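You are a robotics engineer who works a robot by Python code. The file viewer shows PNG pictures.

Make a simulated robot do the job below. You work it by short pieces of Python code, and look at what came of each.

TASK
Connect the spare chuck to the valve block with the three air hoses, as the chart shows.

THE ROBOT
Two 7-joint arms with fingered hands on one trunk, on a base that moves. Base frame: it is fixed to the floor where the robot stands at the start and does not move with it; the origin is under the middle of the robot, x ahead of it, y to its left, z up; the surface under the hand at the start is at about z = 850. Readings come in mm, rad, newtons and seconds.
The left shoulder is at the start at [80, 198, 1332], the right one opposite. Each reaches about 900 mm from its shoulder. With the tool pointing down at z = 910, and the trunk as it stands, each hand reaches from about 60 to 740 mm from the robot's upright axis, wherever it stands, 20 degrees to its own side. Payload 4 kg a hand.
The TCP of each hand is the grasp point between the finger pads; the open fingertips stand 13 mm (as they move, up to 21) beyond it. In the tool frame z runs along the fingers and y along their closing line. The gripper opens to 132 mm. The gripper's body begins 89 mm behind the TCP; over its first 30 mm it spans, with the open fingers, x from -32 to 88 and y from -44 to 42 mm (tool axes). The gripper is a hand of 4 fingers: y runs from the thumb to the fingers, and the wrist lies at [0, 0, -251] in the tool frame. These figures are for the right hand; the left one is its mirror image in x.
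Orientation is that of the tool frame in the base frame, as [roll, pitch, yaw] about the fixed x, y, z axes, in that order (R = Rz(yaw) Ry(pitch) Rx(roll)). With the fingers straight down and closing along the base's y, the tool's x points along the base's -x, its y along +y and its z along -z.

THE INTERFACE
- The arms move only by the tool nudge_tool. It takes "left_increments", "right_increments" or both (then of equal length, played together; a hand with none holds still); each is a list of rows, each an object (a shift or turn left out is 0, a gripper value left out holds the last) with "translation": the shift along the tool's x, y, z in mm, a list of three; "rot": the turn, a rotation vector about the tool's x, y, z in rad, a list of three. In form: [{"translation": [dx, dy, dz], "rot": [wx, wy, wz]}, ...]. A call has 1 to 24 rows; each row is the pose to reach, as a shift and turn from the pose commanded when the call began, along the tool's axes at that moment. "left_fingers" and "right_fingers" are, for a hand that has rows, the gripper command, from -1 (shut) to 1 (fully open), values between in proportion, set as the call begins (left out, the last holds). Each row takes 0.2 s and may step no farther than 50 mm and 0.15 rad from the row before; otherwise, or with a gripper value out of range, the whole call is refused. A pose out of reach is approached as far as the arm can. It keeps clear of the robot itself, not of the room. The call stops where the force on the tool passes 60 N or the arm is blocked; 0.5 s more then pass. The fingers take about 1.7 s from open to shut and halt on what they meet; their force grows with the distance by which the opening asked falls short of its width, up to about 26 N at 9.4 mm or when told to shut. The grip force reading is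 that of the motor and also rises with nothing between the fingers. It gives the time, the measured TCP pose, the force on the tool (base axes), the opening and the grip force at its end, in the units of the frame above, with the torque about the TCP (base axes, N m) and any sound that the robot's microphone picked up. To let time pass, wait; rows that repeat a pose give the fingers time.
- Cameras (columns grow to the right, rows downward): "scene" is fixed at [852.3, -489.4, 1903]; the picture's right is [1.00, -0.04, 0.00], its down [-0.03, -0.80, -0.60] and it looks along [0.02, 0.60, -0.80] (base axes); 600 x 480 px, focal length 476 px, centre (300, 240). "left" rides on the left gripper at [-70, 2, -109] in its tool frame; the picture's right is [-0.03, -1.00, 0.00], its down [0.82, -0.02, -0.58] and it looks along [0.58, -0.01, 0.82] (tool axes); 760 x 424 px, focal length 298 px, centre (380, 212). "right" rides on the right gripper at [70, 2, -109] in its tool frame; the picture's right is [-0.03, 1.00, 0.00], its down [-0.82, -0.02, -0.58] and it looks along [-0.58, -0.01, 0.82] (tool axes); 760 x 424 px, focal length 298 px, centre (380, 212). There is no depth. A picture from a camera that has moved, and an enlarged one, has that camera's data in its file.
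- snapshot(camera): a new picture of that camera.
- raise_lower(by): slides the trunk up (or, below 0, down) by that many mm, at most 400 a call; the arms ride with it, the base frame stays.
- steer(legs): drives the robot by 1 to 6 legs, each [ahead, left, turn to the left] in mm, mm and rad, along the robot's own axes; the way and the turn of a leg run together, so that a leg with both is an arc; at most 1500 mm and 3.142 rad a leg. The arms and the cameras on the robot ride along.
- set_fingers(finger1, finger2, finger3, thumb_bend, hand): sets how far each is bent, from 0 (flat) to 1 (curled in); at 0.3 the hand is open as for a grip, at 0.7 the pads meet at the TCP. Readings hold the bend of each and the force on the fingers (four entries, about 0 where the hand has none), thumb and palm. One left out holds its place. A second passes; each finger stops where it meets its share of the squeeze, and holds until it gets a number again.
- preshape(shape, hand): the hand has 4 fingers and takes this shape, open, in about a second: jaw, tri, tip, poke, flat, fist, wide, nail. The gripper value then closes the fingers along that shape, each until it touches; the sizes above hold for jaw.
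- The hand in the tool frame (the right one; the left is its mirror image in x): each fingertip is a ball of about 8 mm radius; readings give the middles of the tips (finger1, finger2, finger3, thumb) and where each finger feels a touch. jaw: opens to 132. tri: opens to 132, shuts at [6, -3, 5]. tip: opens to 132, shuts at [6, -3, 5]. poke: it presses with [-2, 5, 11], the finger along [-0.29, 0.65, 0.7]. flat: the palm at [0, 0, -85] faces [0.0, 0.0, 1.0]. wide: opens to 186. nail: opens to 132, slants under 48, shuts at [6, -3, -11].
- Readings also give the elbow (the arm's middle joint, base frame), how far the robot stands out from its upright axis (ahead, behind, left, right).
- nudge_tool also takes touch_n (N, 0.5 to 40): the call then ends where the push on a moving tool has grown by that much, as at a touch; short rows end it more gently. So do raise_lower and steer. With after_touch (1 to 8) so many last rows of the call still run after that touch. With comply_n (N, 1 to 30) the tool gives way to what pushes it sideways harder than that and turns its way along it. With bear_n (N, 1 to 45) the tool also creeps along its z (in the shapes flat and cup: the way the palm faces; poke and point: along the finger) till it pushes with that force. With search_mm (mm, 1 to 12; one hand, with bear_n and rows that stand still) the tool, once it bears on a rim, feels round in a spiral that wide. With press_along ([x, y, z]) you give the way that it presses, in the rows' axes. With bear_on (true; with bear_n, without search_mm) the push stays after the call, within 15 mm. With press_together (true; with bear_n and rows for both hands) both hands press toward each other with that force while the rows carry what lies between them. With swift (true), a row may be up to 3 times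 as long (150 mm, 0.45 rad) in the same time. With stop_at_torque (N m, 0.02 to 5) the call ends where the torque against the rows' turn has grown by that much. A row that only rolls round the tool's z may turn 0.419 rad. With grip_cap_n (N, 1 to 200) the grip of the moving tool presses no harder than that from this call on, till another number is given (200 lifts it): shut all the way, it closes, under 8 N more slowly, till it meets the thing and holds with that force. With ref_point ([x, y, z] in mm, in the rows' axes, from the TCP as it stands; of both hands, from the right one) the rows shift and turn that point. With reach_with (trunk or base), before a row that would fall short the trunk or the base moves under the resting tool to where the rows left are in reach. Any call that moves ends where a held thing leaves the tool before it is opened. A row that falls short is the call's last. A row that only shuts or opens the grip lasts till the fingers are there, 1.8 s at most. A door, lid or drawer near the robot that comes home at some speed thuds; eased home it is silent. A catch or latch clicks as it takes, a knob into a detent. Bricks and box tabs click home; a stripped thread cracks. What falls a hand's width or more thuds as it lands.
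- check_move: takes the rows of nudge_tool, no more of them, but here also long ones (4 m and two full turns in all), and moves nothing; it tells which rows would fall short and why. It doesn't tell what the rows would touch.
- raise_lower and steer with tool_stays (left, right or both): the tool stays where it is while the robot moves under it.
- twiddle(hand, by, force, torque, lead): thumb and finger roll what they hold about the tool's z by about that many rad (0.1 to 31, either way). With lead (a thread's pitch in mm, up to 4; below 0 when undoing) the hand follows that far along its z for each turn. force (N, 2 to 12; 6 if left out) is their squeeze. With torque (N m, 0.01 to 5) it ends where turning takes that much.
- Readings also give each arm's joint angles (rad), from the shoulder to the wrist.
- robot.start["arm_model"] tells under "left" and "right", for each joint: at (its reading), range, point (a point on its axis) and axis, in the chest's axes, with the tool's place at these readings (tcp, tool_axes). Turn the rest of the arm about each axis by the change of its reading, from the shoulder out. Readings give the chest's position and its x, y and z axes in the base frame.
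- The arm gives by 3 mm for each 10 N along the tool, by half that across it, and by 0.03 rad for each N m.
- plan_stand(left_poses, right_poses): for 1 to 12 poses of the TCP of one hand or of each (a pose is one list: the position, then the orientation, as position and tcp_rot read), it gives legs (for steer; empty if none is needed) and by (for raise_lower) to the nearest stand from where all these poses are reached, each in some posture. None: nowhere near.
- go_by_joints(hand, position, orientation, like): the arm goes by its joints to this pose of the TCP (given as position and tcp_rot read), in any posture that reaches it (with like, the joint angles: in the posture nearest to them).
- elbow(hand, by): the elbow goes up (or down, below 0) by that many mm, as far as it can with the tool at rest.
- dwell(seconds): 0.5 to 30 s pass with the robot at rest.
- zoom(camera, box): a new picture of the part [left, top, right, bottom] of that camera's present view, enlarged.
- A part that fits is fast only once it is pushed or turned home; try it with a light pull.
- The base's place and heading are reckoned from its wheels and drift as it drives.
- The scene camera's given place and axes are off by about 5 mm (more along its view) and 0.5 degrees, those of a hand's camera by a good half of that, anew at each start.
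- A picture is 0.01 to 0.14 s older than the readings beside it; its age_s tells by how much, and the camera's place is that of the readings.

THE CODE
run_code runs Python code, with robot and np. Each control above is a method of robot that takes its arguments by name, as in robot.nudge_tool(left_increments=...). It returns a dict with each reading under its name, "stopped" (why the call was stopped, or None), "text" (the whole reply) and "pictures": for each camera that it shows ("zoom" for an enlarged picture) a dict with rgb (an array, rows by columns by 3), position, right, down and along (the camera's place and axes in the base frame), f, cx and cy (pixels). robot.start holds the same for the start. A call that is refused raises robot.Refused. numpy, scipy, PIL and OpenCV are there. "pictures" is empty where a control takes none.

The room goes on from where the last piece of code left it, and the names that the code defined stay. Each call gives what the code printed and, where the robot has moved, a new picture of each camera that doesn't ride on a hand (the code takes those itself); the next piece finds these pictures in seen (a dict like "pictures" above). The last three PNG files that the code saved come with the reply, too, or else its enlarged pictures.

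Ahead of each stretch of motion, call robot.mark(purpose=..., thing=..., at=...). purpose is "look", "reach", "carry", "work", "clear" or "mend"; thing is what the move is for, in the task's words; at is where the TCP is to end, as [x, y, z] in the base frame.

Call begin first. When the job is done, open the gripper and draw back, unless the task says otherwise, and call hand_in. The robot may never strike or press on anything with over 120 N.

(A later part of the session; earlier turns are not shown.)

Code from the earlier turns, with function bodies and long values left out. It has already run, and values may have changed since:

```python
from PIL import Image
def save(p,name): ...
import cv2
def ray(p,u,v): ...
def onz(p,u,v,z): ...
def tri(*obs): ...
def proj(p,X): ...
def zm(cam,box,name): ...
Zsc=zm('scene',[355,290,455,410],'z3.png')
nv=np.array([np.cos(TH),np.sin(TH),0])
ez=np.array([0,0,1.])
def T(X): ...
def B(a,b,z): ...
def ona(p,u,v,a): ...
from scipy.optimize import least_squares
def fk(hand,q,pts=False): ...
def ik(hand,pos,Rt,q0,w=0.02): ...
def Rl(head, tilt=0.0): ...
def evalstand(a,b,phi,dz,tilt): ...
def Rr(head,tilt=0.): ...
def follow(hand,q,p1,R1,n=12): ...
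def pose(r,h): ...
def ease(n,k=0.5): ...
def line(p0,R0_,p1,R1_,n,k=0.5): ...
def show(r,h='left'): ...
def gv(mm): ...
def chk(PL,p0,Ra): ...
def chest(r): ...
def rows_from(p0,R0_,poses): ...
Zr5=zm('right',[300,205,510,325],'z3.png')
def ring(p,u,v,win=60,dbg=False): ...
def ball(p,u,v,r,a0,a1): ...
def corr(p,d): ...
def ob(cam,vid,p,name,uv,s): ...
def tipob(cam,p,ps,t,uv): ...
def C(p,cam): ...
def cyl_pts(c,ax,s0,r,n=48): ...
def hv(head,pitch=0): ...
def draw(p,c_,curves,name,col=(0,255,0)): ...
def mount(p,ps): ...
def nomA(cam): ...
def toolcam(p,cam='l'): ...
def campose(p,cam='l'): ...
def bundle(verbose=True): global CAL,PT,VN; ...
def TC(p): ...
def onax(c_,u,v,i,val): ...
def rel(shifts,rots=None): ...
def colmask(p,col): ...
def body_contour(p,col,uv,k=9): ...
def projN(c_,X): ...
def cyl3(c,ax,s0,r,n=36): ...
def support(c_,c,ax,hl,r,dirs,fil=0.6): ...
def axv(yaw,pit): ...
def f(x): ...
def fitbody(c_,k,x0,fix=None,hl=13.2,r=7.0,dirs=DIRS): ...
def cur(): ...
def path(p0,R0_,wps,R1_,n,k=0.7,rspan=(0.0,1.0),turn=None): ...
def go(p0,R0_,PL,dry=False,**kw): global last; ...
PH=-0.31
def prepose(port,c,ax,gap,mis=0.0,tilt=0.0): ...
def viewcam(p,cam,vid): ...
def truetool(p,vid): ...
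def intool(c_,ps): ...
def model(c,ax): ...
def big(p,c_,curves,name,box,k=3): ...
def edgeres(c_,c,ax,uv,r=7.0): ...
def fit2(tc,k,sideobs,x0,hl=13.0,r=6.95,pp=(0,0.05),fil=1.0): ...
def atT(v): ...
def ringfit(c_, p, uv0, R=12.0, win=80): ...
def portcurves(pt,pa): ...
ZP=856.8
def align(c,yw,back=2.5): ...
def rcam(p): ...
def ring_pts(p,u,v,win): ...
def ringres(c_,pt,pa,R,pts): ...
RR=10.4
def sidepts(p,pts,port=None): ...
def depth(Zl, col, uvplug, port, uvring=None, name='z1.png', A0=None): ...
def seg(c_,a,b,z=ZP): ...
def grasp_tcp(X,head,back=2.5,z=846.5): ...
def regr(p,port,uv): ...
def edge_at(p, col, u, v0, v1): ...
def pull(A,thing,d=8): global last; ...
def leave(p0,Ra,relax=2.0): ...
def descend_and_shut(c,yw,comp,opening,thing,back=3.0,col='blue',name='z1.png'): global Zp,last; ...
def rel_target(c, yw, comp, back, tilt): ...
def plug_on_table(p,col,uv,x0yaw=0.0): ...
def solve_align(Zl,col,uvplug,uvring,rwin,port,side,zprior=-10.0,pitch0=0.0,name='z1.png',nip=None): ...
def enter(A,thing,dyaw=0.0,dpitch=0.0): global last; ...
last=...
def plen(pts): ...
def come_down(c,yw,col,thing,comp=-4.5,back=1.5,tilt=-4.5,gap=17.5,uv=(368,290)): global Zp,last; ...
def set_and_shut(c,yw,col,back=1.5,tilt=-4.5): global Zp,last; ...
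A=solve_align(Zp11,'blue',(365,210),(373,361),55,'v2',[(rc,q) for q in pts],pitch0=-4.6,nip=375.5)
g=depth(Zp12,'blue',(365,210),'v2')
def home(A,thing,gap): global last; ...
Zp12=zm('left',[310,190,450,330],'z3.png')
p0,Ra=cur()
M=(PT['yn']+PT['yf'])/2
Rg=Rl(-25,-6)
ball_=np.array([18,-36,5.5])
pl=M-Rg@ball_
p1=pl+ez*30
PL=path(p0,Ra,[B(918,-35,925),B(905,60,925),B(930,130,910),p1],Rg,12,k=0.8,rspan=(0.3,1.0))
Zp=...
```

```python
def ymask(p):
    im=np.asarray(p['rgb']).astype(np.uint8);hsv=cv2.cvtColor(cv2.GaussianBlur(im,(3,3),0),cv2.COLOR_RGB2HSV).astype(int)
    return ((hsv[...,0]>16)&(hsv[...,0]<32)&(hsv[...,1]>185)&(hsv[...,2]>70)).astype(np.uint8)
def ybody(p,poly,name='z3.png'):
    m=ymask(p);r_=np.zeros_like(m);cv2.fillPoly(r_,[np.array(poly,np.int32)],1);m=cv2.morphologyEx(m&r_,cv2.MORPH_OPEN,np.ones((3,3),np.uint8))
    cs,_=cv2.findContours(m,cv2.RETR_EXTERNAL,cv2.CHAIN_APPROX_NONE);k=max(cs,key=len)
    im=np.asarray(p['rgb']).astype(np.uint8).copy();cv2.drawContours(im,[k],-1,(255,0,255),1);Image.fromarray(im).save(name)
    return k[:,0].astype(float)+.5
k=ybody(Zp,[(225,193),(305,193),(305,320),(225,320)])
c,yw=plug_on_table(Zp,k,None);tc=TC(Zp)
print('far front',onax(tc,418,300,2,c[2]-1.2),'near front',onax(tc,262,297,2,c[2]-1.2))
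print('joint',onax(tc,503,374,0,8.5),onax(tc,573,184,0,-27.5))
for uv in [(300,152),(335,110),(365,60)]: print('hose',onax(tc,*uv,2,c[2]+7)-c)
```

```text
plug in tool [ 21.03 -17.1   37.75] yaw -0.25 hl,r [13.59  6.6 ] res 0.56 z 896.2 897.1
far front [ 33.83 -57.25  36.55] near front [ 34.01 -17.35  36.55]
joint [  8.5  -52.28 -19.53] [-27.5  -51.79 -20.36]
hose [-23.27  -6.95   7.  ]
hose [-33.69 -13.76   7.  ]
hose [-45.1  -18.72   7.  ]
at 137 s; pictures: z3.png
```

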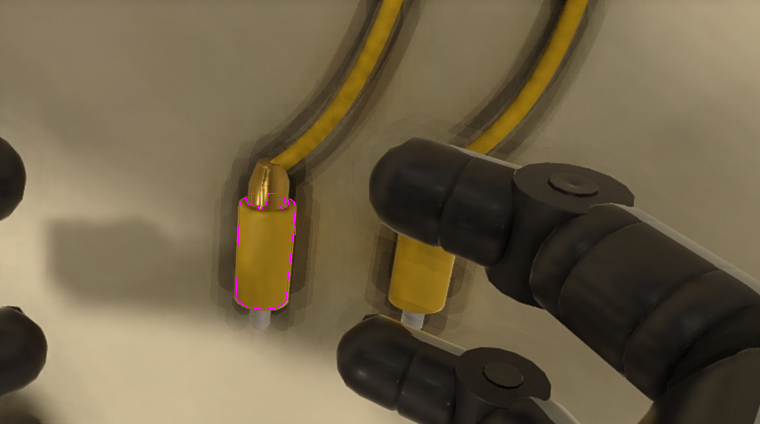

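```python
dn=pose(last,'left')[1].T@(-ez);ey=np.array([0,1.,0])
tl=c+np.array([0,-16.8,0])-dn*3.2-np.array([18.4,-35.3,-5.2]);dz=tl@dn;txy=tl-dn*dz;print(txy,dz)
S=[txy*.7+dn*dz*.3,txy+dn*dz*.7,txy+dn*(dz-1.5),tl+ey*2,tl+ey*8,tl+ey*15,tl+ey*21,tl+ey*22,tl+ey*19-dn*6,tl+ey*13-dn*15,tl+ey*9-dn*20]
robot.mark(purpose='work',thing='yellow air hose (part its two plugs)',at=atT(S[-1]))
last=robot.nudge_tool(left_increments=rel(S));show(last)
L7=robot.snapshot(camera='left')['pictures']['left'];save(L7,'l.png')
Zp=zm('left',[310,110,520,290],'z1.png')
```

```text
[-2.05  1.43  0.23] 39.780710346459955
t 139.1 stopped None
left T [958.69 138.09 877.4 ] head -25.02 tilt -6.13 roll -0.03
 F(table) [-1.14  1.14 -0.4 ] tq [-0.03, 0.02, 0.01] gap 55.8 grip 0.0 ff [0.0, 0.0, 0.0, 0.0, 0.1, 0.0] bend [0.55, 0.55, 0.55, 0.4]
 tips [[-18.2, 35.4, -5.9], [17.6, 35.7, -5.4], [18.4, -35.3, -5.2], [-18.7, -36.1, -5.1]] q [1.021, 0.426, 0.616, 0.635, 2.306, 2.145, -0.246]
  | left joints allow a turn about the tool's z of: [2.793, -3.316]
at 139 s; pictures: scene, l.png, z1.png
```

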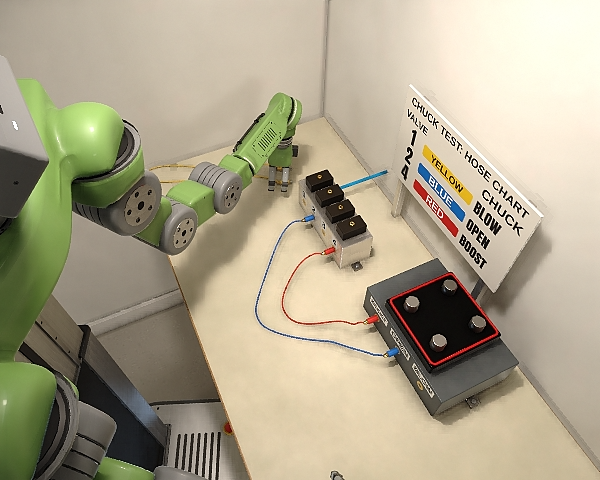

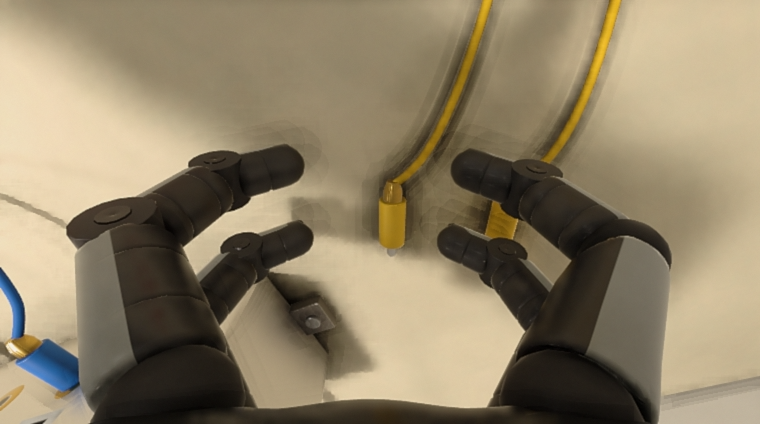

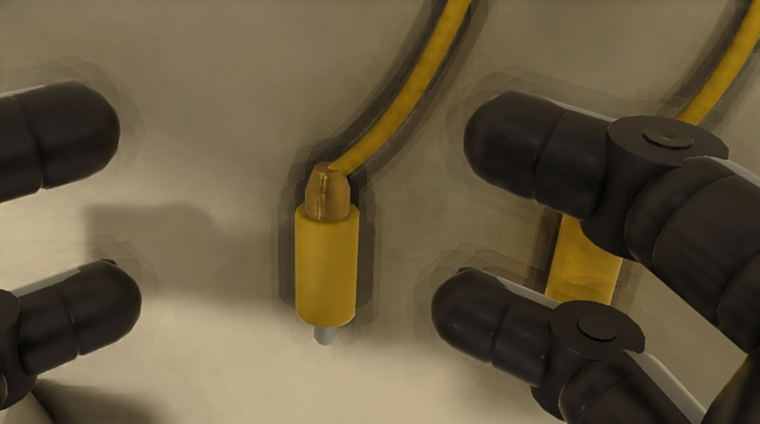

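```python
k=ybody(Zp,[(285,200),(368,200),(368,335),(285,335)])
c,yw=plug_on_table(Zp,k,None);tc=TC(Zp)
print('far mid',onax(tc,585,265,2,c[2]))
Zr14=zm('right',[410,275,520,345],'z1.png');Zs14=zm('scene',[295,160,385,250],'z2.png')
```

```text
plug in tool [23.59 -8.51 17.03] yaw -1.71 hl,r [13.51  6.64] res 0.64 z 875.1 877.4
far mid [ 22.67 -66.37  17.03]
at 139 s; pictures: z3.png, z1.png, z2.png
```

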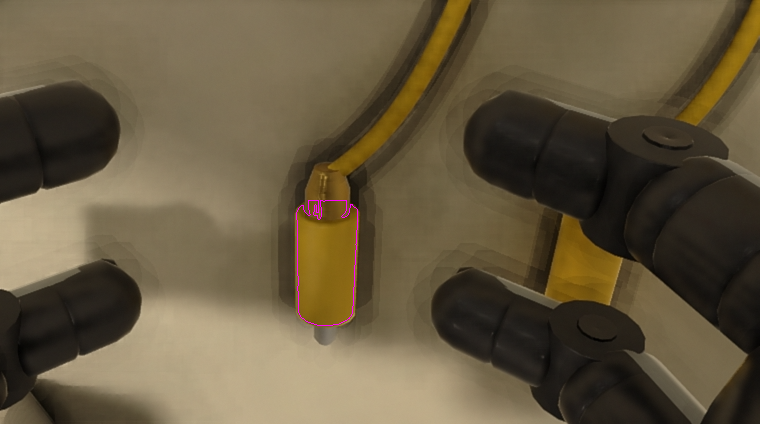

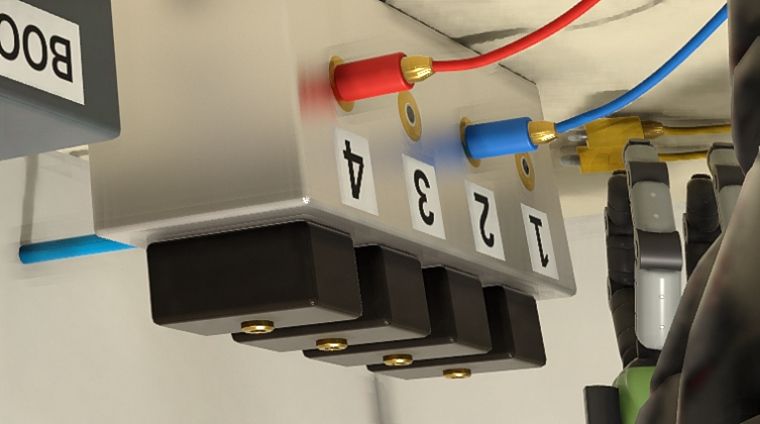

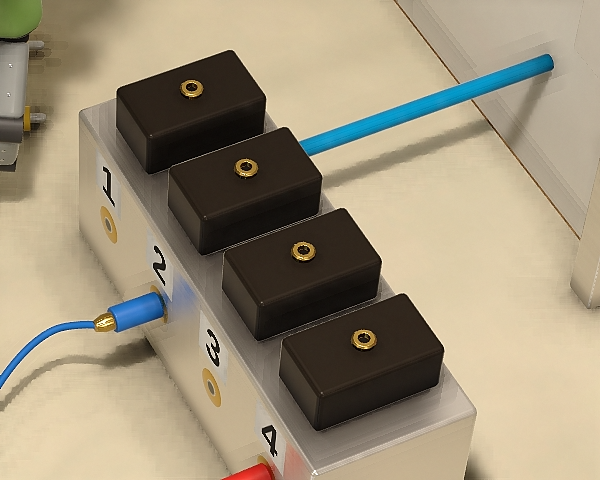

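```python
x,e=tri((rcam(Zr14),312,309),(C(Zs14,'s'),319,394));print('solenoid top front corner',T(x),e)
x,e=tri((rcam(Zr14),306,201),(C(Zs14,'s'),312,478));print('block top corner',T(x),e)
x,e=tri((rcam(Zr5),70,297),(C(Zsc,'s'),410,313));print('plate top corner',T(x),e)
def come_down2(c,yw,thing,**kw):
    global last,Zp
    comp=kw.get('comp',-1.5);back=kw.get('back',4.0);tilt=kw.get('tilt',-7);gap=kw.get('gap',17.5)
    t,w=rel_target(c,yw,comp,back,tilt);dn=pose(last,'left')[1].T@(-ez);dz=t@dn;txy=t-dn*dz;print('move',t,np.degrees(w))
    n=max(4,int(np.ceil(np.linalg.norm(w)/0.12))+1)
    fr=np.minimum(1,np.arange(1,n+1)/(n-1));zf=(np.arange(1,n+1)/n)**1.7
    rows=rel([txy*a+dn*(dz-8)*b for a,b in zip(fr,zf)],[w*a for a in fr])
    tx=robot.check_move(left_increments=rows+rel([t],[w]))['text'].split('\n')[0];print(tx)
    if 'fall short' in tx: return None
    robot.mark(purpose='reach',thing=thing,at=atT(t))
    last=robot.nudge_tool(left_increments=rows,left_fingers=gv(gap));show(last)
    Zp=zm('left',[300,130,460,300],'z2.png');return True
come_down2(c,yw,'yellow air hose')
L7=robot.snapshot(camera='left')['pictures']['left'];save(L7,'l.png')
```

```text
solenoid top front corner [ 996.91 -187.73  974.7 ] [0.89, 0.89]
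block top corner [ 983.93 -209.18  942.91] [0.71, 0.71]
plate top corner [ 994.18 -566.72  974.  ] [0.49, 0.49]
move [ 1.36 -7.31 27.15] [-0.4  -0.87 -3.18]
every row is in reach
t 140.4 stopped None
left T [961.35 144.78 859.2 ] head -21.92 tilt -6.99 roll 0.03
 F(table) [ 0.04  0.09 -0.2 ] tq [0.01, 0.0, 0.0] gap 21.0 grip 0.0 ff [0.0, 0.0, 0.0, 0.0, 0.0, 0.1] bend [0.7, 0.7, 0.7, 0.54]
 tips [[-17.8, 17.4, -10.9], [17.6, 16.9, -11.2], [17.7, -17.0, -10.9], [-19.3, -19.0, -11.5]] q [1.023, 0.501, 0.513, 0.602, 2.34, 2.068, -0.145]
  | left joints allow a turn about the tool's z of: [2.967, -3.142]
at 140 s; pictures: scene, z2.png, l.png
```

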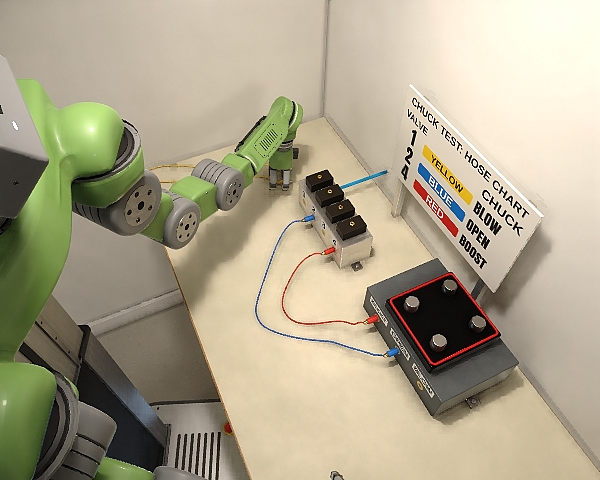

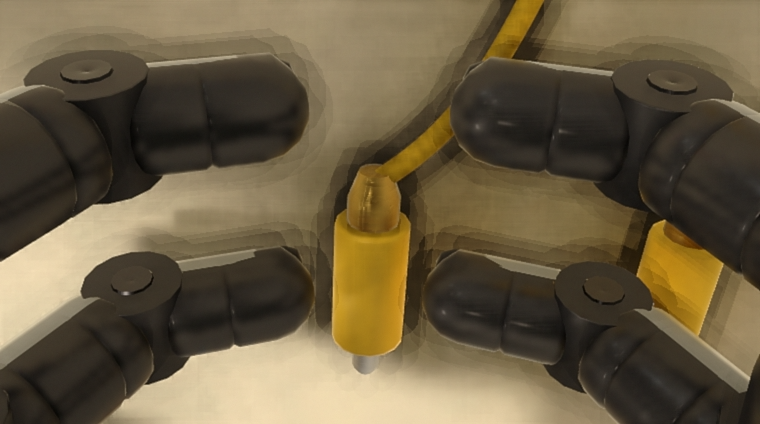

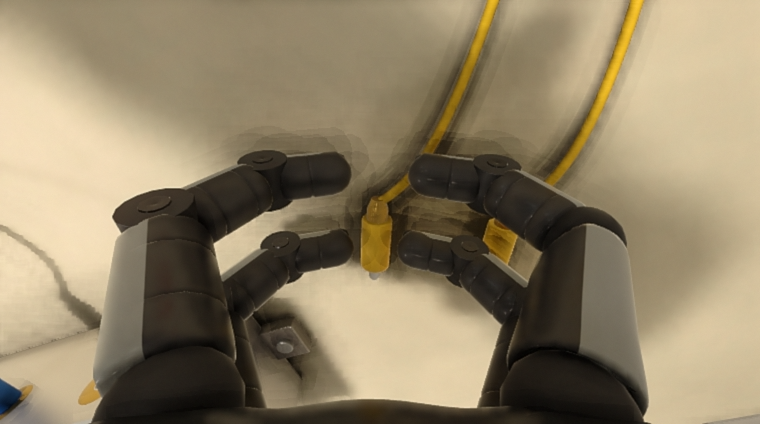

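```python
k=ybody(Zp,[(325,208),(420,208),(420,365),(325,365)])
c,yw=plug_on_table(Zp,k,None)
set_and_shut(c,yw,None,back=4.0)
```

```text
plug in tool [22.96 -0.2  -0.59] yaw 1.45 hl,r [13.54  6.68] res 1.03 z 858.8 859.2
move [-0.33 -0.29  0.04] 9.843734736646592
t 142.8 stopped stopped in row 9 (left hand): the force on the tool changed by as much as was asked; the commanded pose now lies on the row's line, as far along as the tool got
left T [961.81 146.11 849.  ] head -21.98 tilt -6.76 roll -0.15
 F(table) [-0.43 -0.25  2.3 ] tq [0.0, -0.03, 0.0] gap 17.7 grip 0.1 ff [0.0, 1.3, 1.0, 0.1, 0.1, 0.1] bend [0.7, 0.71, 0.71, 0.55]
 tips [[-17.8, 17.4, -10.9], [17.6, 16.9, -11.2], [17.7, -17.0, -10.9], [-18.5, -16.4, -10.9]] q [1.025, 0.52, 0.471, 0.597, 2.365, 2.025, -0.12]
  | left_touch: [-, [23.2, 11.0, -2.6], [23.5, -11.0, -2.9], -]
  | left joints allow a turn about the tool's z of: [2.967, -3.142]
  | stopped in row 9 (left hand): the force on the tool changed by as much as was asked; the commanded pose now lies on the row's line, as far along as the tool got
t 144.8 stopped None
left T [961.79 146.56 849.7 ] head -21.92 tilt -6.93 roll -0.09
 F(table) [0.41 0.7  2.6 ] tq [-0.03, -0.03, 0.02] gap 0.6 grip 8.0 ff [0.0, 7.7, 7.5, 0.0, 0.0, 0.0] bend [0.76, 0.73, 0.73, 0.84]
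 tips [[-18.5, 4.1, -9.5], [18.0, 13.7, -11.9], [17.5, -11.9, -12.5], [-18.6, -6.3, -10.0]] q [1.025, 0.522, 0.469, 0.595, 2.367, 2.021, -0.119]
  | left_mean force: [0.04, 0.22, 2.6]
  | left_touch: [-, [18.8, 7.6, -9.1], [19.2, -6.8, -9.5], -]
  | right_mean force: [0.19, -0.17, 0.36]
  | left joints allow a turn about the tool's z of: [2.967, -3.142]
at 145 s; pictures: scene, z3.png, z2.png, z1.png
```

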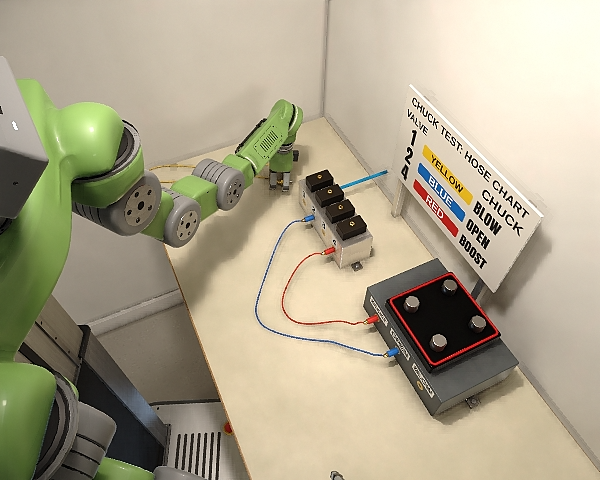

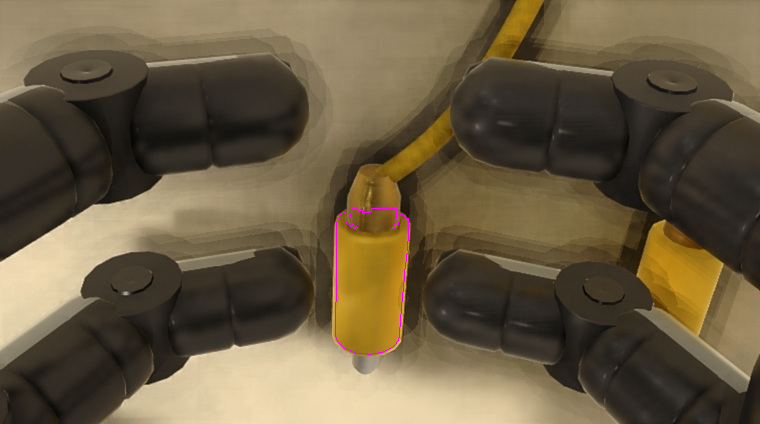

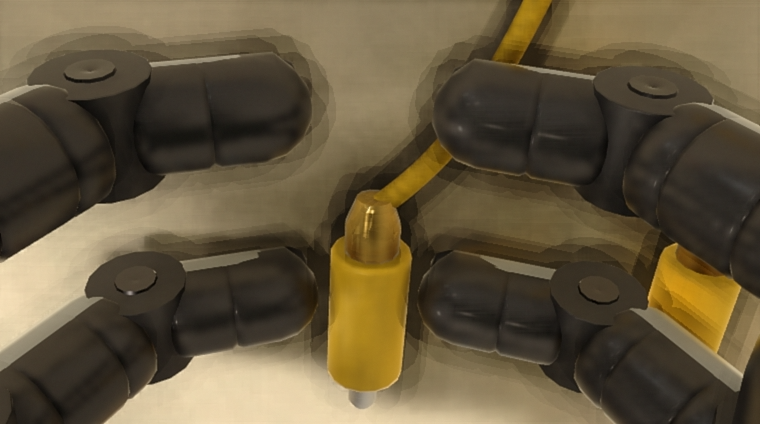

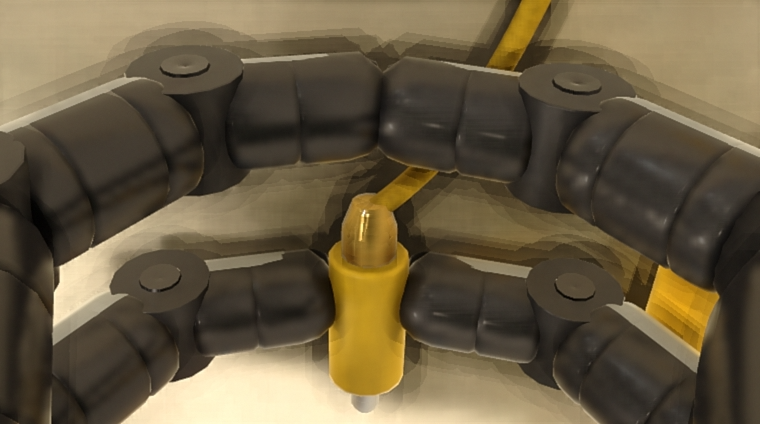

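```python
k=ybody(Zp,[(322,238),(420,238),(420,402),(322,402)])
c,yw=plug_on_table(Zp,k,None)
c_in=c.copy();ax_in=axv(yw,np.radians(-6.9))
p1,R1_=prepose('blow',c_in,ax_in,14,mis=0,tilt=-5.6);print(T(p1))
p0,Ra=cur();t0=T(p0)
PL=[(p0+ez*8,Ra),(p0+ez*19-nv*2,Ra)]+path(p0+ez*19-nv*2,Ra,[B(925,110,905),B(892,-10,935),B(878,-220,938),B(868,-450,932),B(885,-552,902),p1],R1_,22,k=0.55,rspan=(0.05,0.8))
print([T(p).round() for p,_ in PL])
robot.mark(purpose='carry',thing='yellow air hose to chuck port BLOW',at=[float(x) for x in p1])
if go(p0,Ra,PL,grip_cap_n=12):
    L7=robot.snapshot(camera='left')['pictures']['left']; save(L7,'l.png')
    Zp11=zm('left',[310,190,450,330],'z1.png');Zr11=zm('right',[305,190,425,270],'z2.png')
```

```text
plug in tool [ 22.9    0.26 -10.23] yaw 0.01 hl,r [13.65  6.64] res 0.93 z 849.1 849.7
[ 920.87 -568.57  886.06]
[array([962., 146., 857.]), array([960., 146., 868.]), array([949., 138., 881.]), array([935., 125., 895.]), array([922., 104., 908.]), array([911.,  77., 919.]), array([902.,  44., 928.]), array([894.,   7., 934.]), array([889., -33., 936.]), array([886., -76., 937.]), array([ 883., -120.,  937.]), array([ 881., -165.,  938.]), array([ 879., -210.,  938.]), array([ 876., -255.,  938.]), array([ 874., -300.,  937.]), array([ 871., -344.,  936.]), array([ 869., -387.,  935.]), array([ 868., -427.,  933.]), array([ 868., -465.,  930.]), array([ 871., -500.,  923.]), array([ 877., -529.,  913.]), array([ 886., -553.,  901.]), array([ 904., -564.,  892.]), array([ 921., -569.,  886.])]
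max step 45.5 0.026 every row is in reach
t 150.5 stopped None
left T [ 925.32 -570.11  884.2 ] head -0.32 tilt -5.73 roll -0.09
 F(table) [-0.11 -0.5  -0.4 ] tq [-0.02, 0.01, 0.03] gap 0.1 grip 12.0 ff [0.0, 9.7, 9.7, 0.0, 0.1, 0.0] bend [0.76, 0.73, 0.73, 0.84]
 tips [[-18.5, 4.1, -9.5], [18.3, 12.1, -11.5], [17.5, -11.9, -12.5], [-18.6, -6.3, -10.0]] q [-0.36, 0.646, 0.162, 0.949, 2.363, 2.309, 1.489]
  | left_touch: [-, [19.2, 6.4, -10.9], [18.5, -7.7, -10.7], -]
  | left joints allow a turn about the tool's z of: [4.712, -1.396]
at 151 s; pictures: scene, l.png, z1.png, z2.png
```

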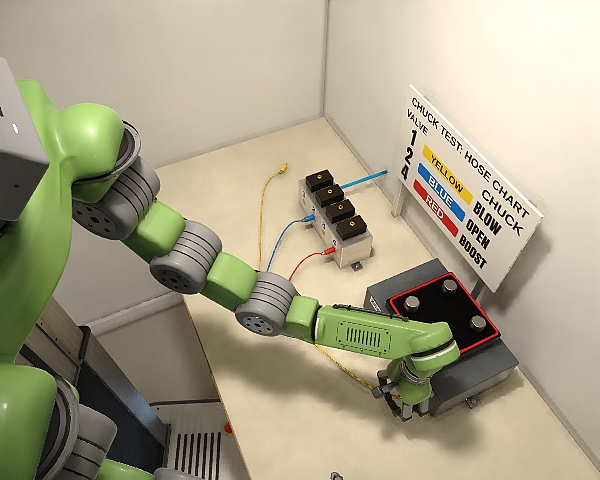

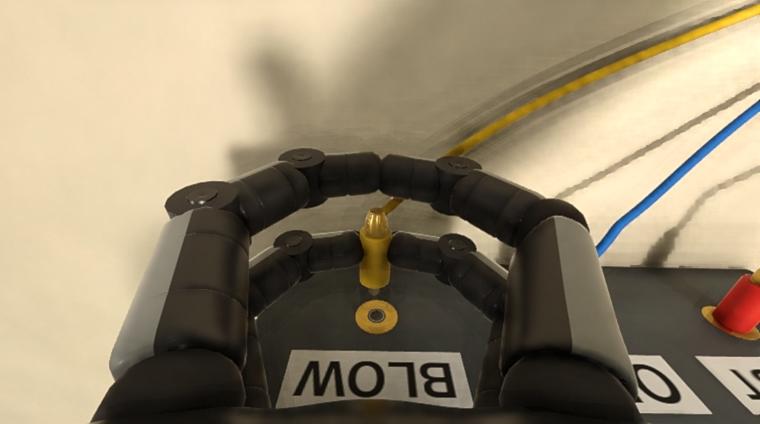

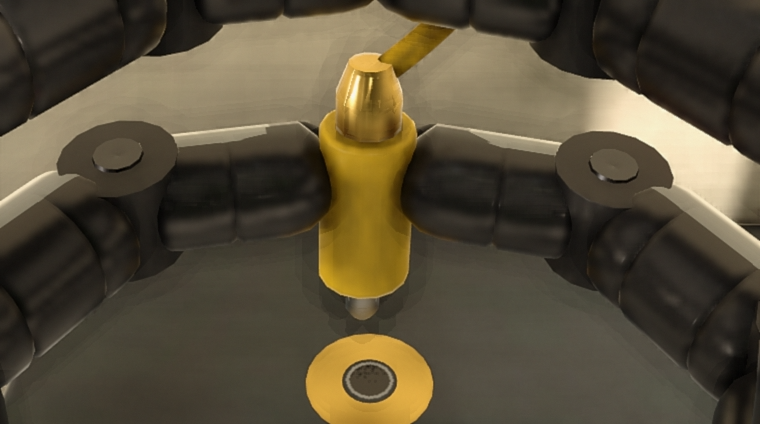

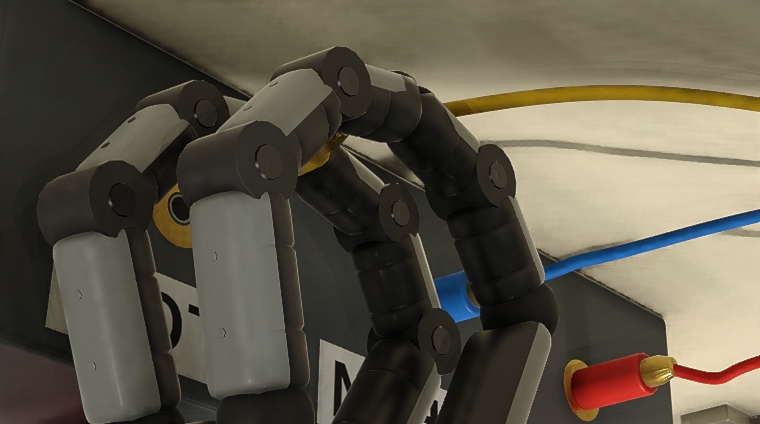

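```python
Zp11=zm('left',[310,198,450,342],'z1.png');Zr12=zm('right',[315,205,365,245],'z2.png');Zs12=zm('scene',[380,365,445,425],'z3.png')
```

```text
at 151 s; pictures: z1.png, z2.png, z3.png
```

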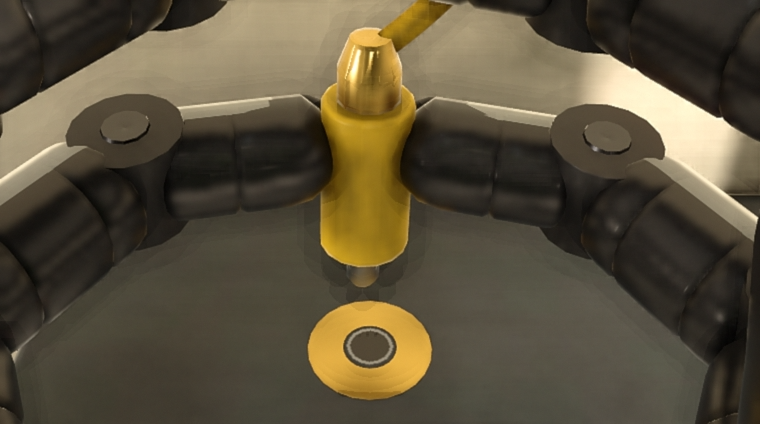

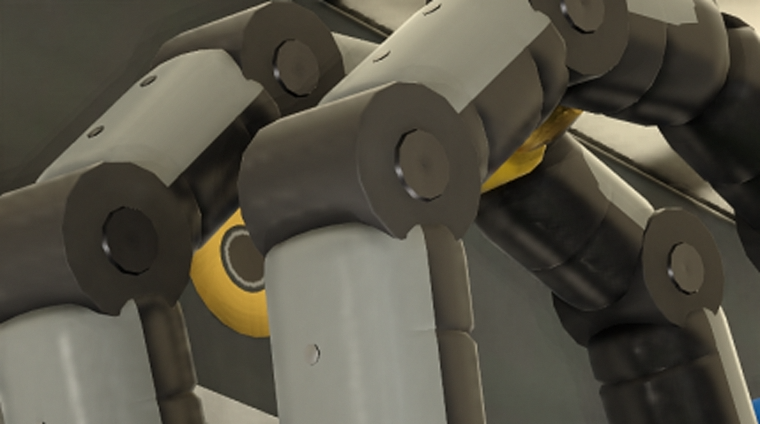

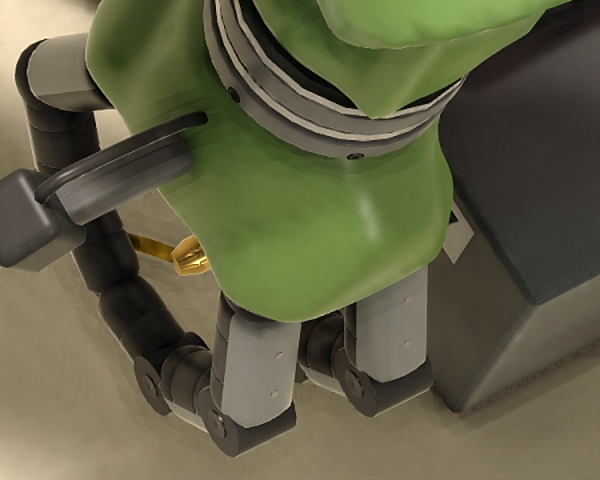

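```python
def regr_arc(p,port,pts,R=RR):
    c0=rcam(p)
    def f(x):
        c_=dict(c0);c_['cx']=c0['cx']+x[0];c_['cy']=c0['cy']+x[1]
        return np.r_[ringres(c_,PT[port],hv(PH),R,pts)/0.1,x/10]
    s_=least_squares(f,[0,0]);c_=dict(c0);c_['cx']=c0['cx']+s_.x[0];c_['cy']=c0['cy']+s_.x[1];print('shift',s_.x,s_.fun[:-2].round(1));return c_
im=np.asarray(Zr12['rgb']).astype(np.float32);g_=cv2.GaussianBlur(im[...,0]-im[...,2],(3,3),0)
from scipy.ndimage import map_coordinates
arc=[]
for a in np.radians(np.linspace(80,155,10)):
    rs=np.arange(45,95,.25);xs=247+rs*np.cos(a);ys=259+rs*np.sin(a);pr=map_coordinates(g_,[ys-.5,xs-.5],order=1);i=np.argmin(np.gradient(pr));arc.append((xs[i],ys[i]))
rc=regr_arc(Zr12,'blow',np.array(arc))
pts=[edge_at(Zr12,'yellow',u,v-8,v+10) for u,v in ((490,188),(500,184),(510,180),(520,176))];print(pts)
k=ybody(Zp11,[(312,82),(425,82),(425,268),(312,268)])
A=solve_align(Zp11,k,None,(370,350),53,'blow',[(rc,q) for q in pts],pitch0=-6.9,nip=363)
big(Zr12,intool(rc,A['ps']),model(A['c'],A['ax'])+[cyl3(A['pt'],A['pa'],0,RR),cyl3(A['pt'],A['pa'],0,3.2)],'z2.png',[170,70,620,350],2)
```

```text
shift [3.92 0.38] [-0.3  0.6 -0.2  0.1  0.  -0.3  0.1 -0.5  0.5 -0. ]
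[(490.5, 189.32763466042155), (500.5, 184.47914169263964), (510.5, 180.4965727341965), (520.5, 176.3714918759232)]
plug [ 23.01   0.1  -10.48] yaw,pitch [ 0.19 -6.66] tool corr [-0.9  -0.06 -0.37] side res [ 0.04 -0.03 -0.    0.01]
gap 10.81 off [-0.27 -1.46 -2.68] port axis yaw,pitch [-0.02 -5.73]
at 151 s; pictures: z3.png, z1.png, z2.png
```

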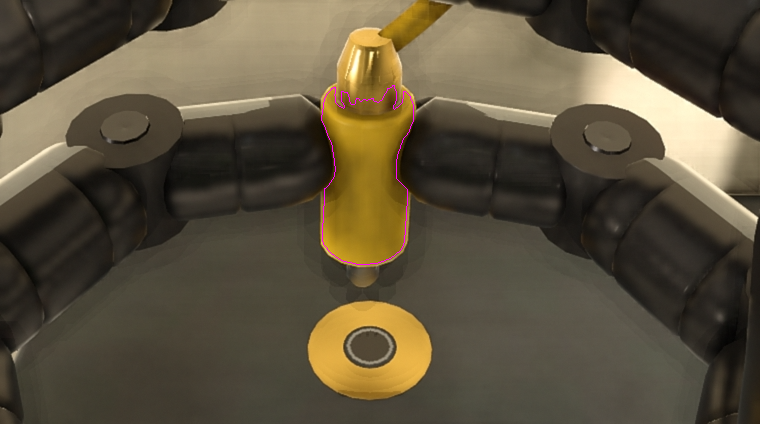

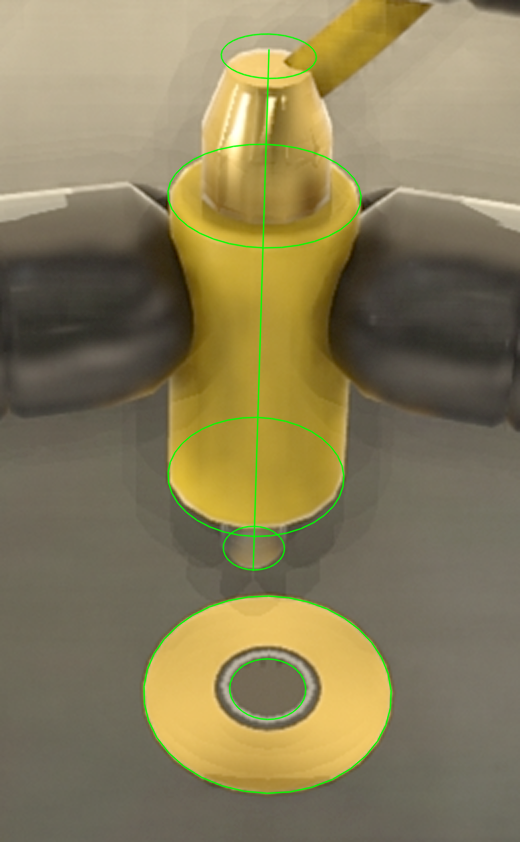

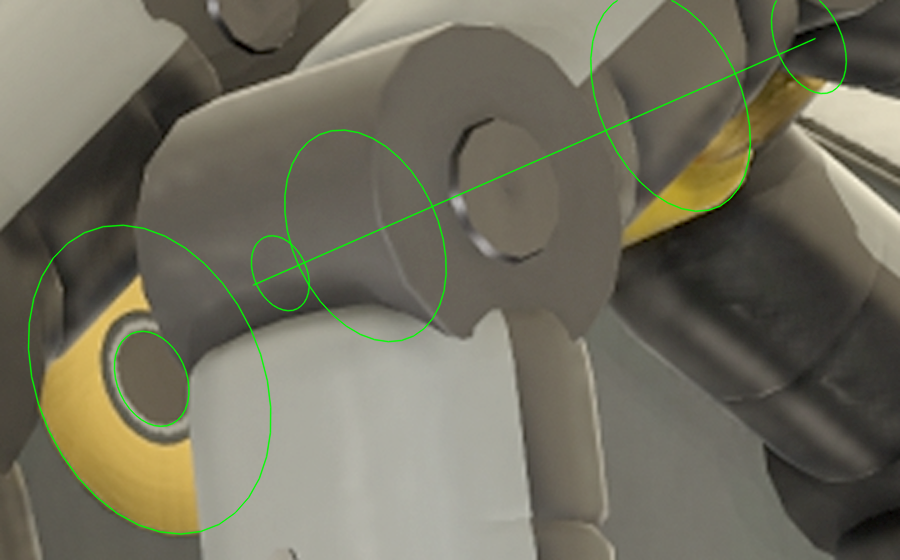

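```python
enter(A,'yellow air hose into chuck port BLOW')
Zp12=zm('left',[310,198,450,342],'z3.png');Zr13=zm('right',[305,190,425,270],'z2.png')
```

```text
t 153.2 stopped stopped in row 11 (left hand): the force on the tool changed by as much as was asked; the commanded pose now lies on the row's line, as far along as the tool got
left T [ 938.87 -570.49  886.4 ] head -0.32 tilt -5.73 roll -0.09
 F(table) [-2.02 -0.65 -0.8 ] tq [0.0, -0.01, -0.01] gap 0.1 grip 12.1 ff [0.1, 9.4, 9.4, 0.1, 0.0, 0.0] bend [0.76, 0.73, 0.73, 0.84]
 tips [[-18.5, 4.1, -9.5], [18.3, 12.1, -11.5], [17.5, -11.9, -12.5], [-18.6, -6.3, -10.0]] q [-0.339, 0.703, 0.134, 0.895, 2.388, 2.269, 1.494]
  | left_touch: [-, [19.0, 6.7, -10.8], [18.2, -7.1, -10.6], -]
  | left joints allow a turn about the tool's z of: [4.712, -1.396]
  | stopped in row 11 (left hand): the force on the tool changed by as much as was asked; the commanded pose now lies on the row's line, as far along as the tool got
at 153 s; pictures: scene, z3.png, z2.png
```

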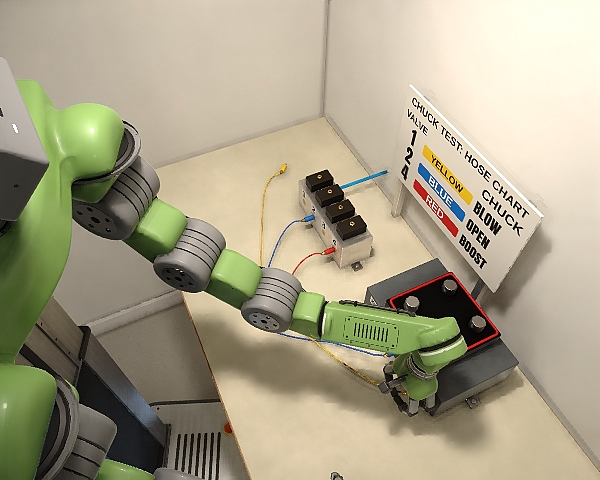

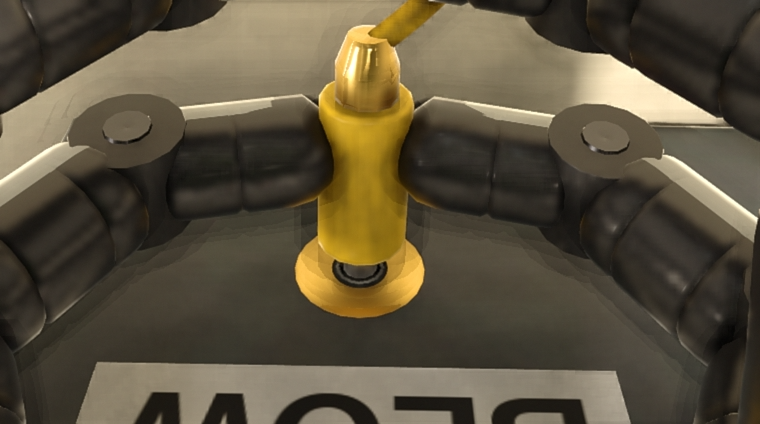

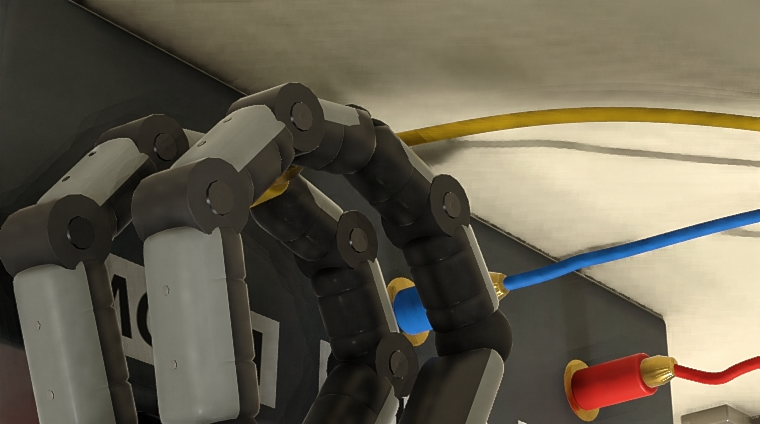

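```python
print(home(A,'yellow air hose in chuck port BLOW',6.8))
Zp12=zm('left',[310,198,450,342],'z3.png');Zr13=zm('right',[305,190,425,270],'z2.png')
Zs7=zm('scene',[240,140,340,240],'z1.png')
```

```text
t 155.9 stopped None
left T [ 945.68 -569.06  885.7 ] head -0.21 tilt -5.79 roll -0.09
 F(table) [-15.74   1.1    2.1 ] tq [0.06, -0.17, 0.05] gap 0.1 grip 23.6 ff [0.1, 20.2, 21.3, 0.0, 0.0, 0.0] bend [0.76, 0.74, 0.74, 0.84]
 tips [[-18.5, 4.1, -9.5], [17.6, 11.0, -12.0], [18.3, -10.0, -12.2], [-18.6, -6.2, -10.6]] q [-0.326, 0.756, 0.099, 0.845, 2.421, 2.22, 1.511]
  | left_touch: [-, [17.8, 7.2, -10.9], [19.5, -7.3, -10.9], -]
  | left joints allow a turn about the tool's z of: [4.712, -1.396]
  | heard: snap
t 156.8 stopped None
left T [ 945.65 -568.39  886.9 ] head -0.21 tilt -5.44 roll 0.03
 F(table) [ 0.46 -1.72 -1.2 ] tq [0.04, 0.02, -0.03] gap 0.1 grip 24.3 ff [0.1, 21.7, 19.8, 0.0, 0.1, 0.0] bend [0.76, 0.73, 0.74, 0.84]
 tips [[-18.5, 4.1, -9.5], [17.6, 11.0, -12.0], [18.3, -10.0, -12.2], [-18.6, -6.2, -10.6]] q [-0.332, 0.723, 0.124, 0.878, 2.398, 2.25, 1.497]
  | left_touch: [-, [17.3, 6.4, -10.7], [17.8, -5.7, -10.5], -]
  | left joints allow a turn about the tool's z of: [4.712, -1.396]
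True
at 157 s; pictures: scene, z3.png, z2.png, z1.png
```

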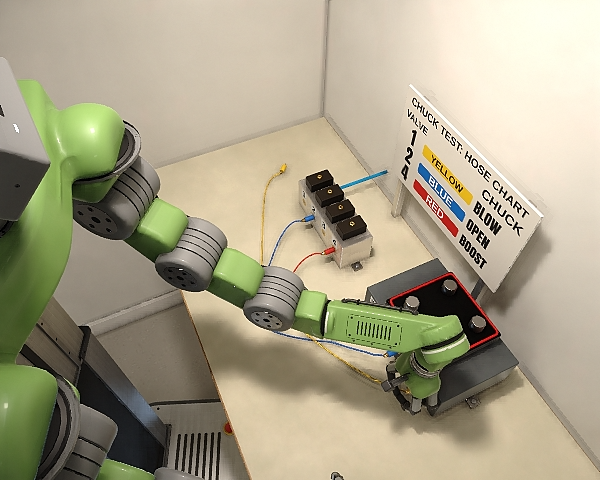

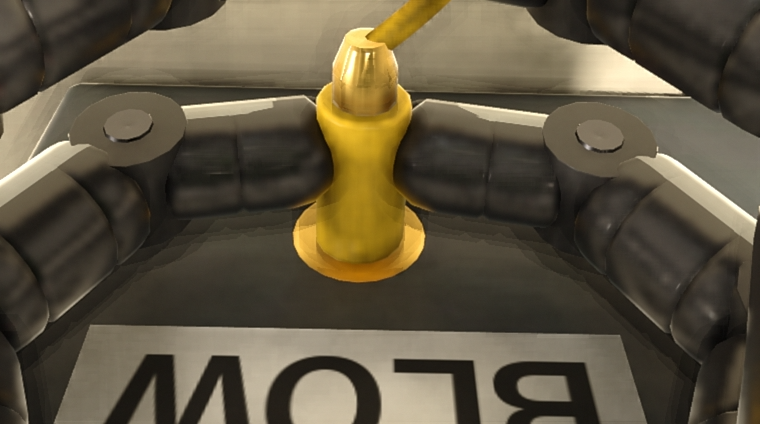

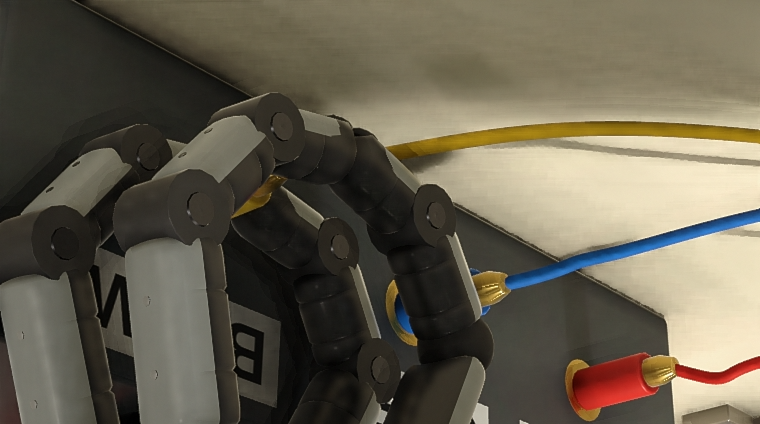

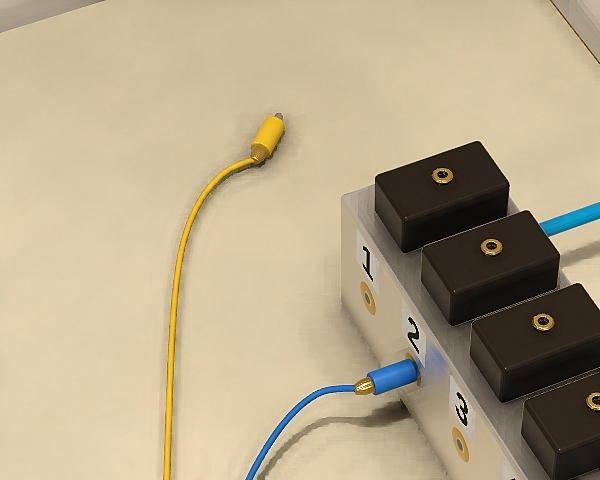

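```python
last=robot.nudge_tool(left_increments=rel([-A['pa']*s_ for s_ in (1.5,2.5,2.5)]));show(last)
Zp12=zm('left',[310,198,450,342],'z3.png')
sc=C(Zs7,'s');A_,B_,h2=seg(sc,(256,160),(280,114));y2=onz(sc,268,136,ZP);print(T(A_),T(B_),T(y2),h2)
pg,Rg=grasp_tcp(y2,h2,4);Rg=Rl(h2,-7);print(T(pg),'camera',T(pg+Rg@np.array([-95,0,-100])),'right knuckles',T(pg+Rg@np.array([28,75,-35])),T(pg+Rg@np.array([-28,75,-35])))
```

```text
t 157.5 stopped None
left T [ 945.23 -568.11  887.  ] head -0.21 tilt -5.56 roll -0.03
 F(table) [ 6.04 -2.16 -1.9 ] tq [-0.01, 0.09, -0.07] gap 0.1 grip 24.1 ff [0.1, 22.4, 19.3, 0.1, 0.0, 0.0] bend [0.76, 0.73, 0.74, 0.84]
 tips [[-18.5, 4.1, -9.5], [18.1, 11.9, -12.0], [18.3, -10.0, -12.2], [-18.6, -6.2, -10.6]] q [-0.333, 0.717, 0.129, 0.883, 2.393, 2.258, 1.492]
  | left_touch: [-, [17.9, 6.7, -11.2], [18.5, -5.8, -11.1], -]
  | left joints allow a turn about the tool's z of: [4.538, -1.396]
[985.66 176.76 856.8 ] [1016.75  208.07  856.8 ] [1001.45  193.11  856.8 ] 45.19698873857544
[985.94 177.5  846.5 ] camera [928.09 119.24 957.33] right knuckles [1061.75  147.39  877.83] [1022.58  107.96  884.65]
at 158 s; pictures: scene, z3.png
```

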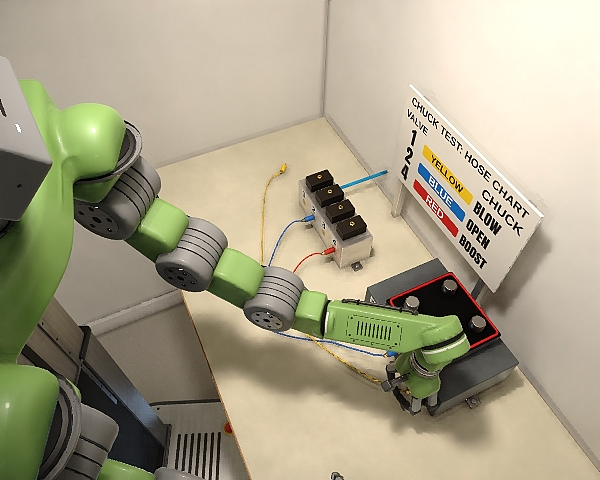

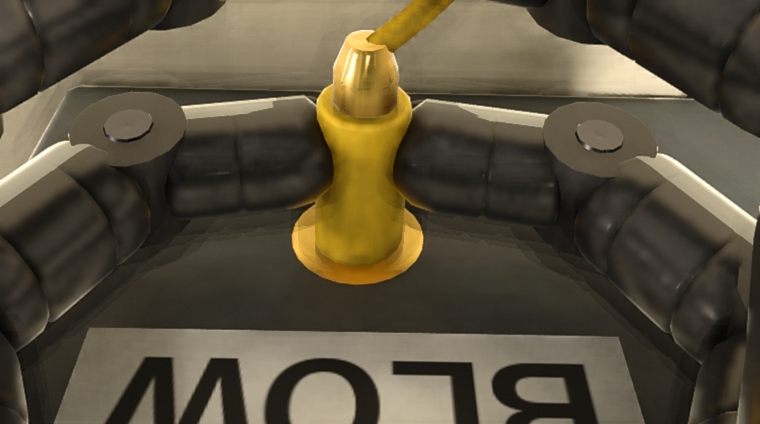

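```python
def clearance(PL):
    H=np.array([[x,y,z] for x in(-30,30) for y in(-72,-45,0,45,72) for z in(-60,-35,-10)]+[[x,y,z] for x in(-35,35) for y in(-44,44) for z in(-90,-120)]+[[-95,y,-100] for y in(-25,25)])
    boxes=[((984,-210,850),(1080,42,975)),((982,-632,850),(1200,-330,975))];best=1e9
    for p,R in PL:
        Q=np.array([T(p+R@h) for h in H])
        for lo,hi in boxes: best=min(best,np.linalg.norm(np.maximum(np.maximum(np.array(lo)-Q,Q-np.array(hi)),0),axis=1).min())
    return best
p0,Ra=cur()
PL=leave(p0,Ra,1.5)
robot.mark(purpose='clear',thing='yellow air hose',at=[float(x) for x in PL[3][0]])
go(p0,Ra,PL[:1]+PL[2:],left_fingers=gv(24))
p0,Ra=cur();t0=T(p0);p1=pg.copy();p1[2]=880
PL=path(p0,Ra,[B(t0[0]-22,t0[1]+12,928),B(890,-400,935),B(890,-40,935),B(915,115,918),p1],Rg,24,k=0.6,rspan=(0.5,1.0))
print([T(p).round() for p,_ in PL],clearance(PL[2:]))
robot.mark(purpose='reach',thing='yellow air hose, second plug',at=[float(x) for x in pg])
if clearance(PL[2:])>20 and go(p0,Ra,PL):
    L7=robot.snapshot(camera='left')['pictures']['left']; save(L7,'l.png')
    Zp=zm('left',[270,110,490,290],'z1.png');Zr13=zm('right',[305,190,425,270],'z2.png')
```

```text
max step 13.8 0.0 every row is in reach
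t 158.6 stopped None
left T [ 936.52 -567.85  906.9 ] head -0.27 tilt -5.79 roll 0.02
 F(table) [ 0.71  0.13 -1.3 ] tq [0.03, 0.01, 0.03] gap 22.7 grip 0.0 ff [0.0, 0.0, 0.1, 0.0, 0.0, 0.1] bend [0.68, 0.68, 0.67, 0.52]
 tips [[-17.9, 19.7, -10.8], [18.3, 20.0, -10.3], [18.3, -20.5, -10.7], [-18.1, -20.1, -11.3]] q [-0.34, 0.674, 0.197, 0.925, 2.316, 2.377, 1.426]
  | left joints allow a turn about the tool's z of: [4.538, -1.571]
[array([ 926., -564.,  918.]), array([ 913., -552.,  929.]), array([ 905., -529.,  931.]), array([ 899., -501.,  933.]), array([ 894., -469.,  934.]), array([ 891., -434.,  935.]), array([ 890., -396.,  935.]), array([ 890., -357.,  935.]), array([ 890., -315.,  935.]), array([ 890., -272.,  935.]), array([ 890., -229.,  935.]), array([ 890., -185.,  935.]), array([ 890., -140.,  935.]), array([890., -97., 935.]), array([890., -54., 935.]), array([891., -12., 934.]), array([895.,  27., 932.]), array([901.,  64., 927.]), array([909.,  98., 922.]), array([921., 127., 915.]), array([939., 147., 905.]), array([957., 161., 895.]), array([973., 171., 887.]), array([986., 177., 880.])] 12.966424429182085
at 159 s; pictures: scene
```

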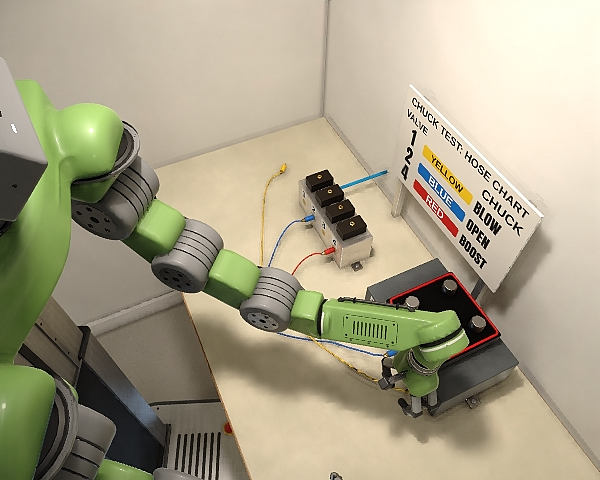

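```python
PL=path(p0,Ra,[B(t0[0]-22,t0[1]+12,928),B(886,-400,935),B(878,-40,932),B(897,130,915),p1],Rg,24,k=0.6,rspan=(0.55,1.0))
print(clearance(PL[2:]))
if clearance(PL[2:])>20 and go(p0,Ra,PL):
    L7=robot.snapshot(camera='left')['pictures']['left']; save(L7,'l.png')
    Zp=zm('left',[270,110,490,290],'z1.png');Zr13=zm('right',[305,190,425,270],'z2.png')
```

```text
36.452565495514925
max step 45.2 0.083 every row is in reach
t 163.9 stopped None
left T [984.75 180.77 881.1 ] head 45.05 tilt -7.45 roll -0.43
 F(table) [-0.21 -0.24 -0.4 ] tq [-0.04, -0.01, -0.03] gap 24.1 grip 0.1 ff [0.0, 0.1, 0.0, 0.1, 0.0, 0.0] bend [0.68, 0.68, 0.68, 0.52]
 tips [[-17.9, 19.7, -10.8], [18.9, 20.4, -11.1], [18.4, -20.5, -11.3], [-18.1, -20.1, -11.3]] q [1.098, 1.005, 0.054, 0.4, 2.52, 1.934, 1.03]
  | left joints allow a turn about the tool's z of: [4.014, -1.92]
at 164 s; pictures: scene, l.png, z1.png, z2.png
```

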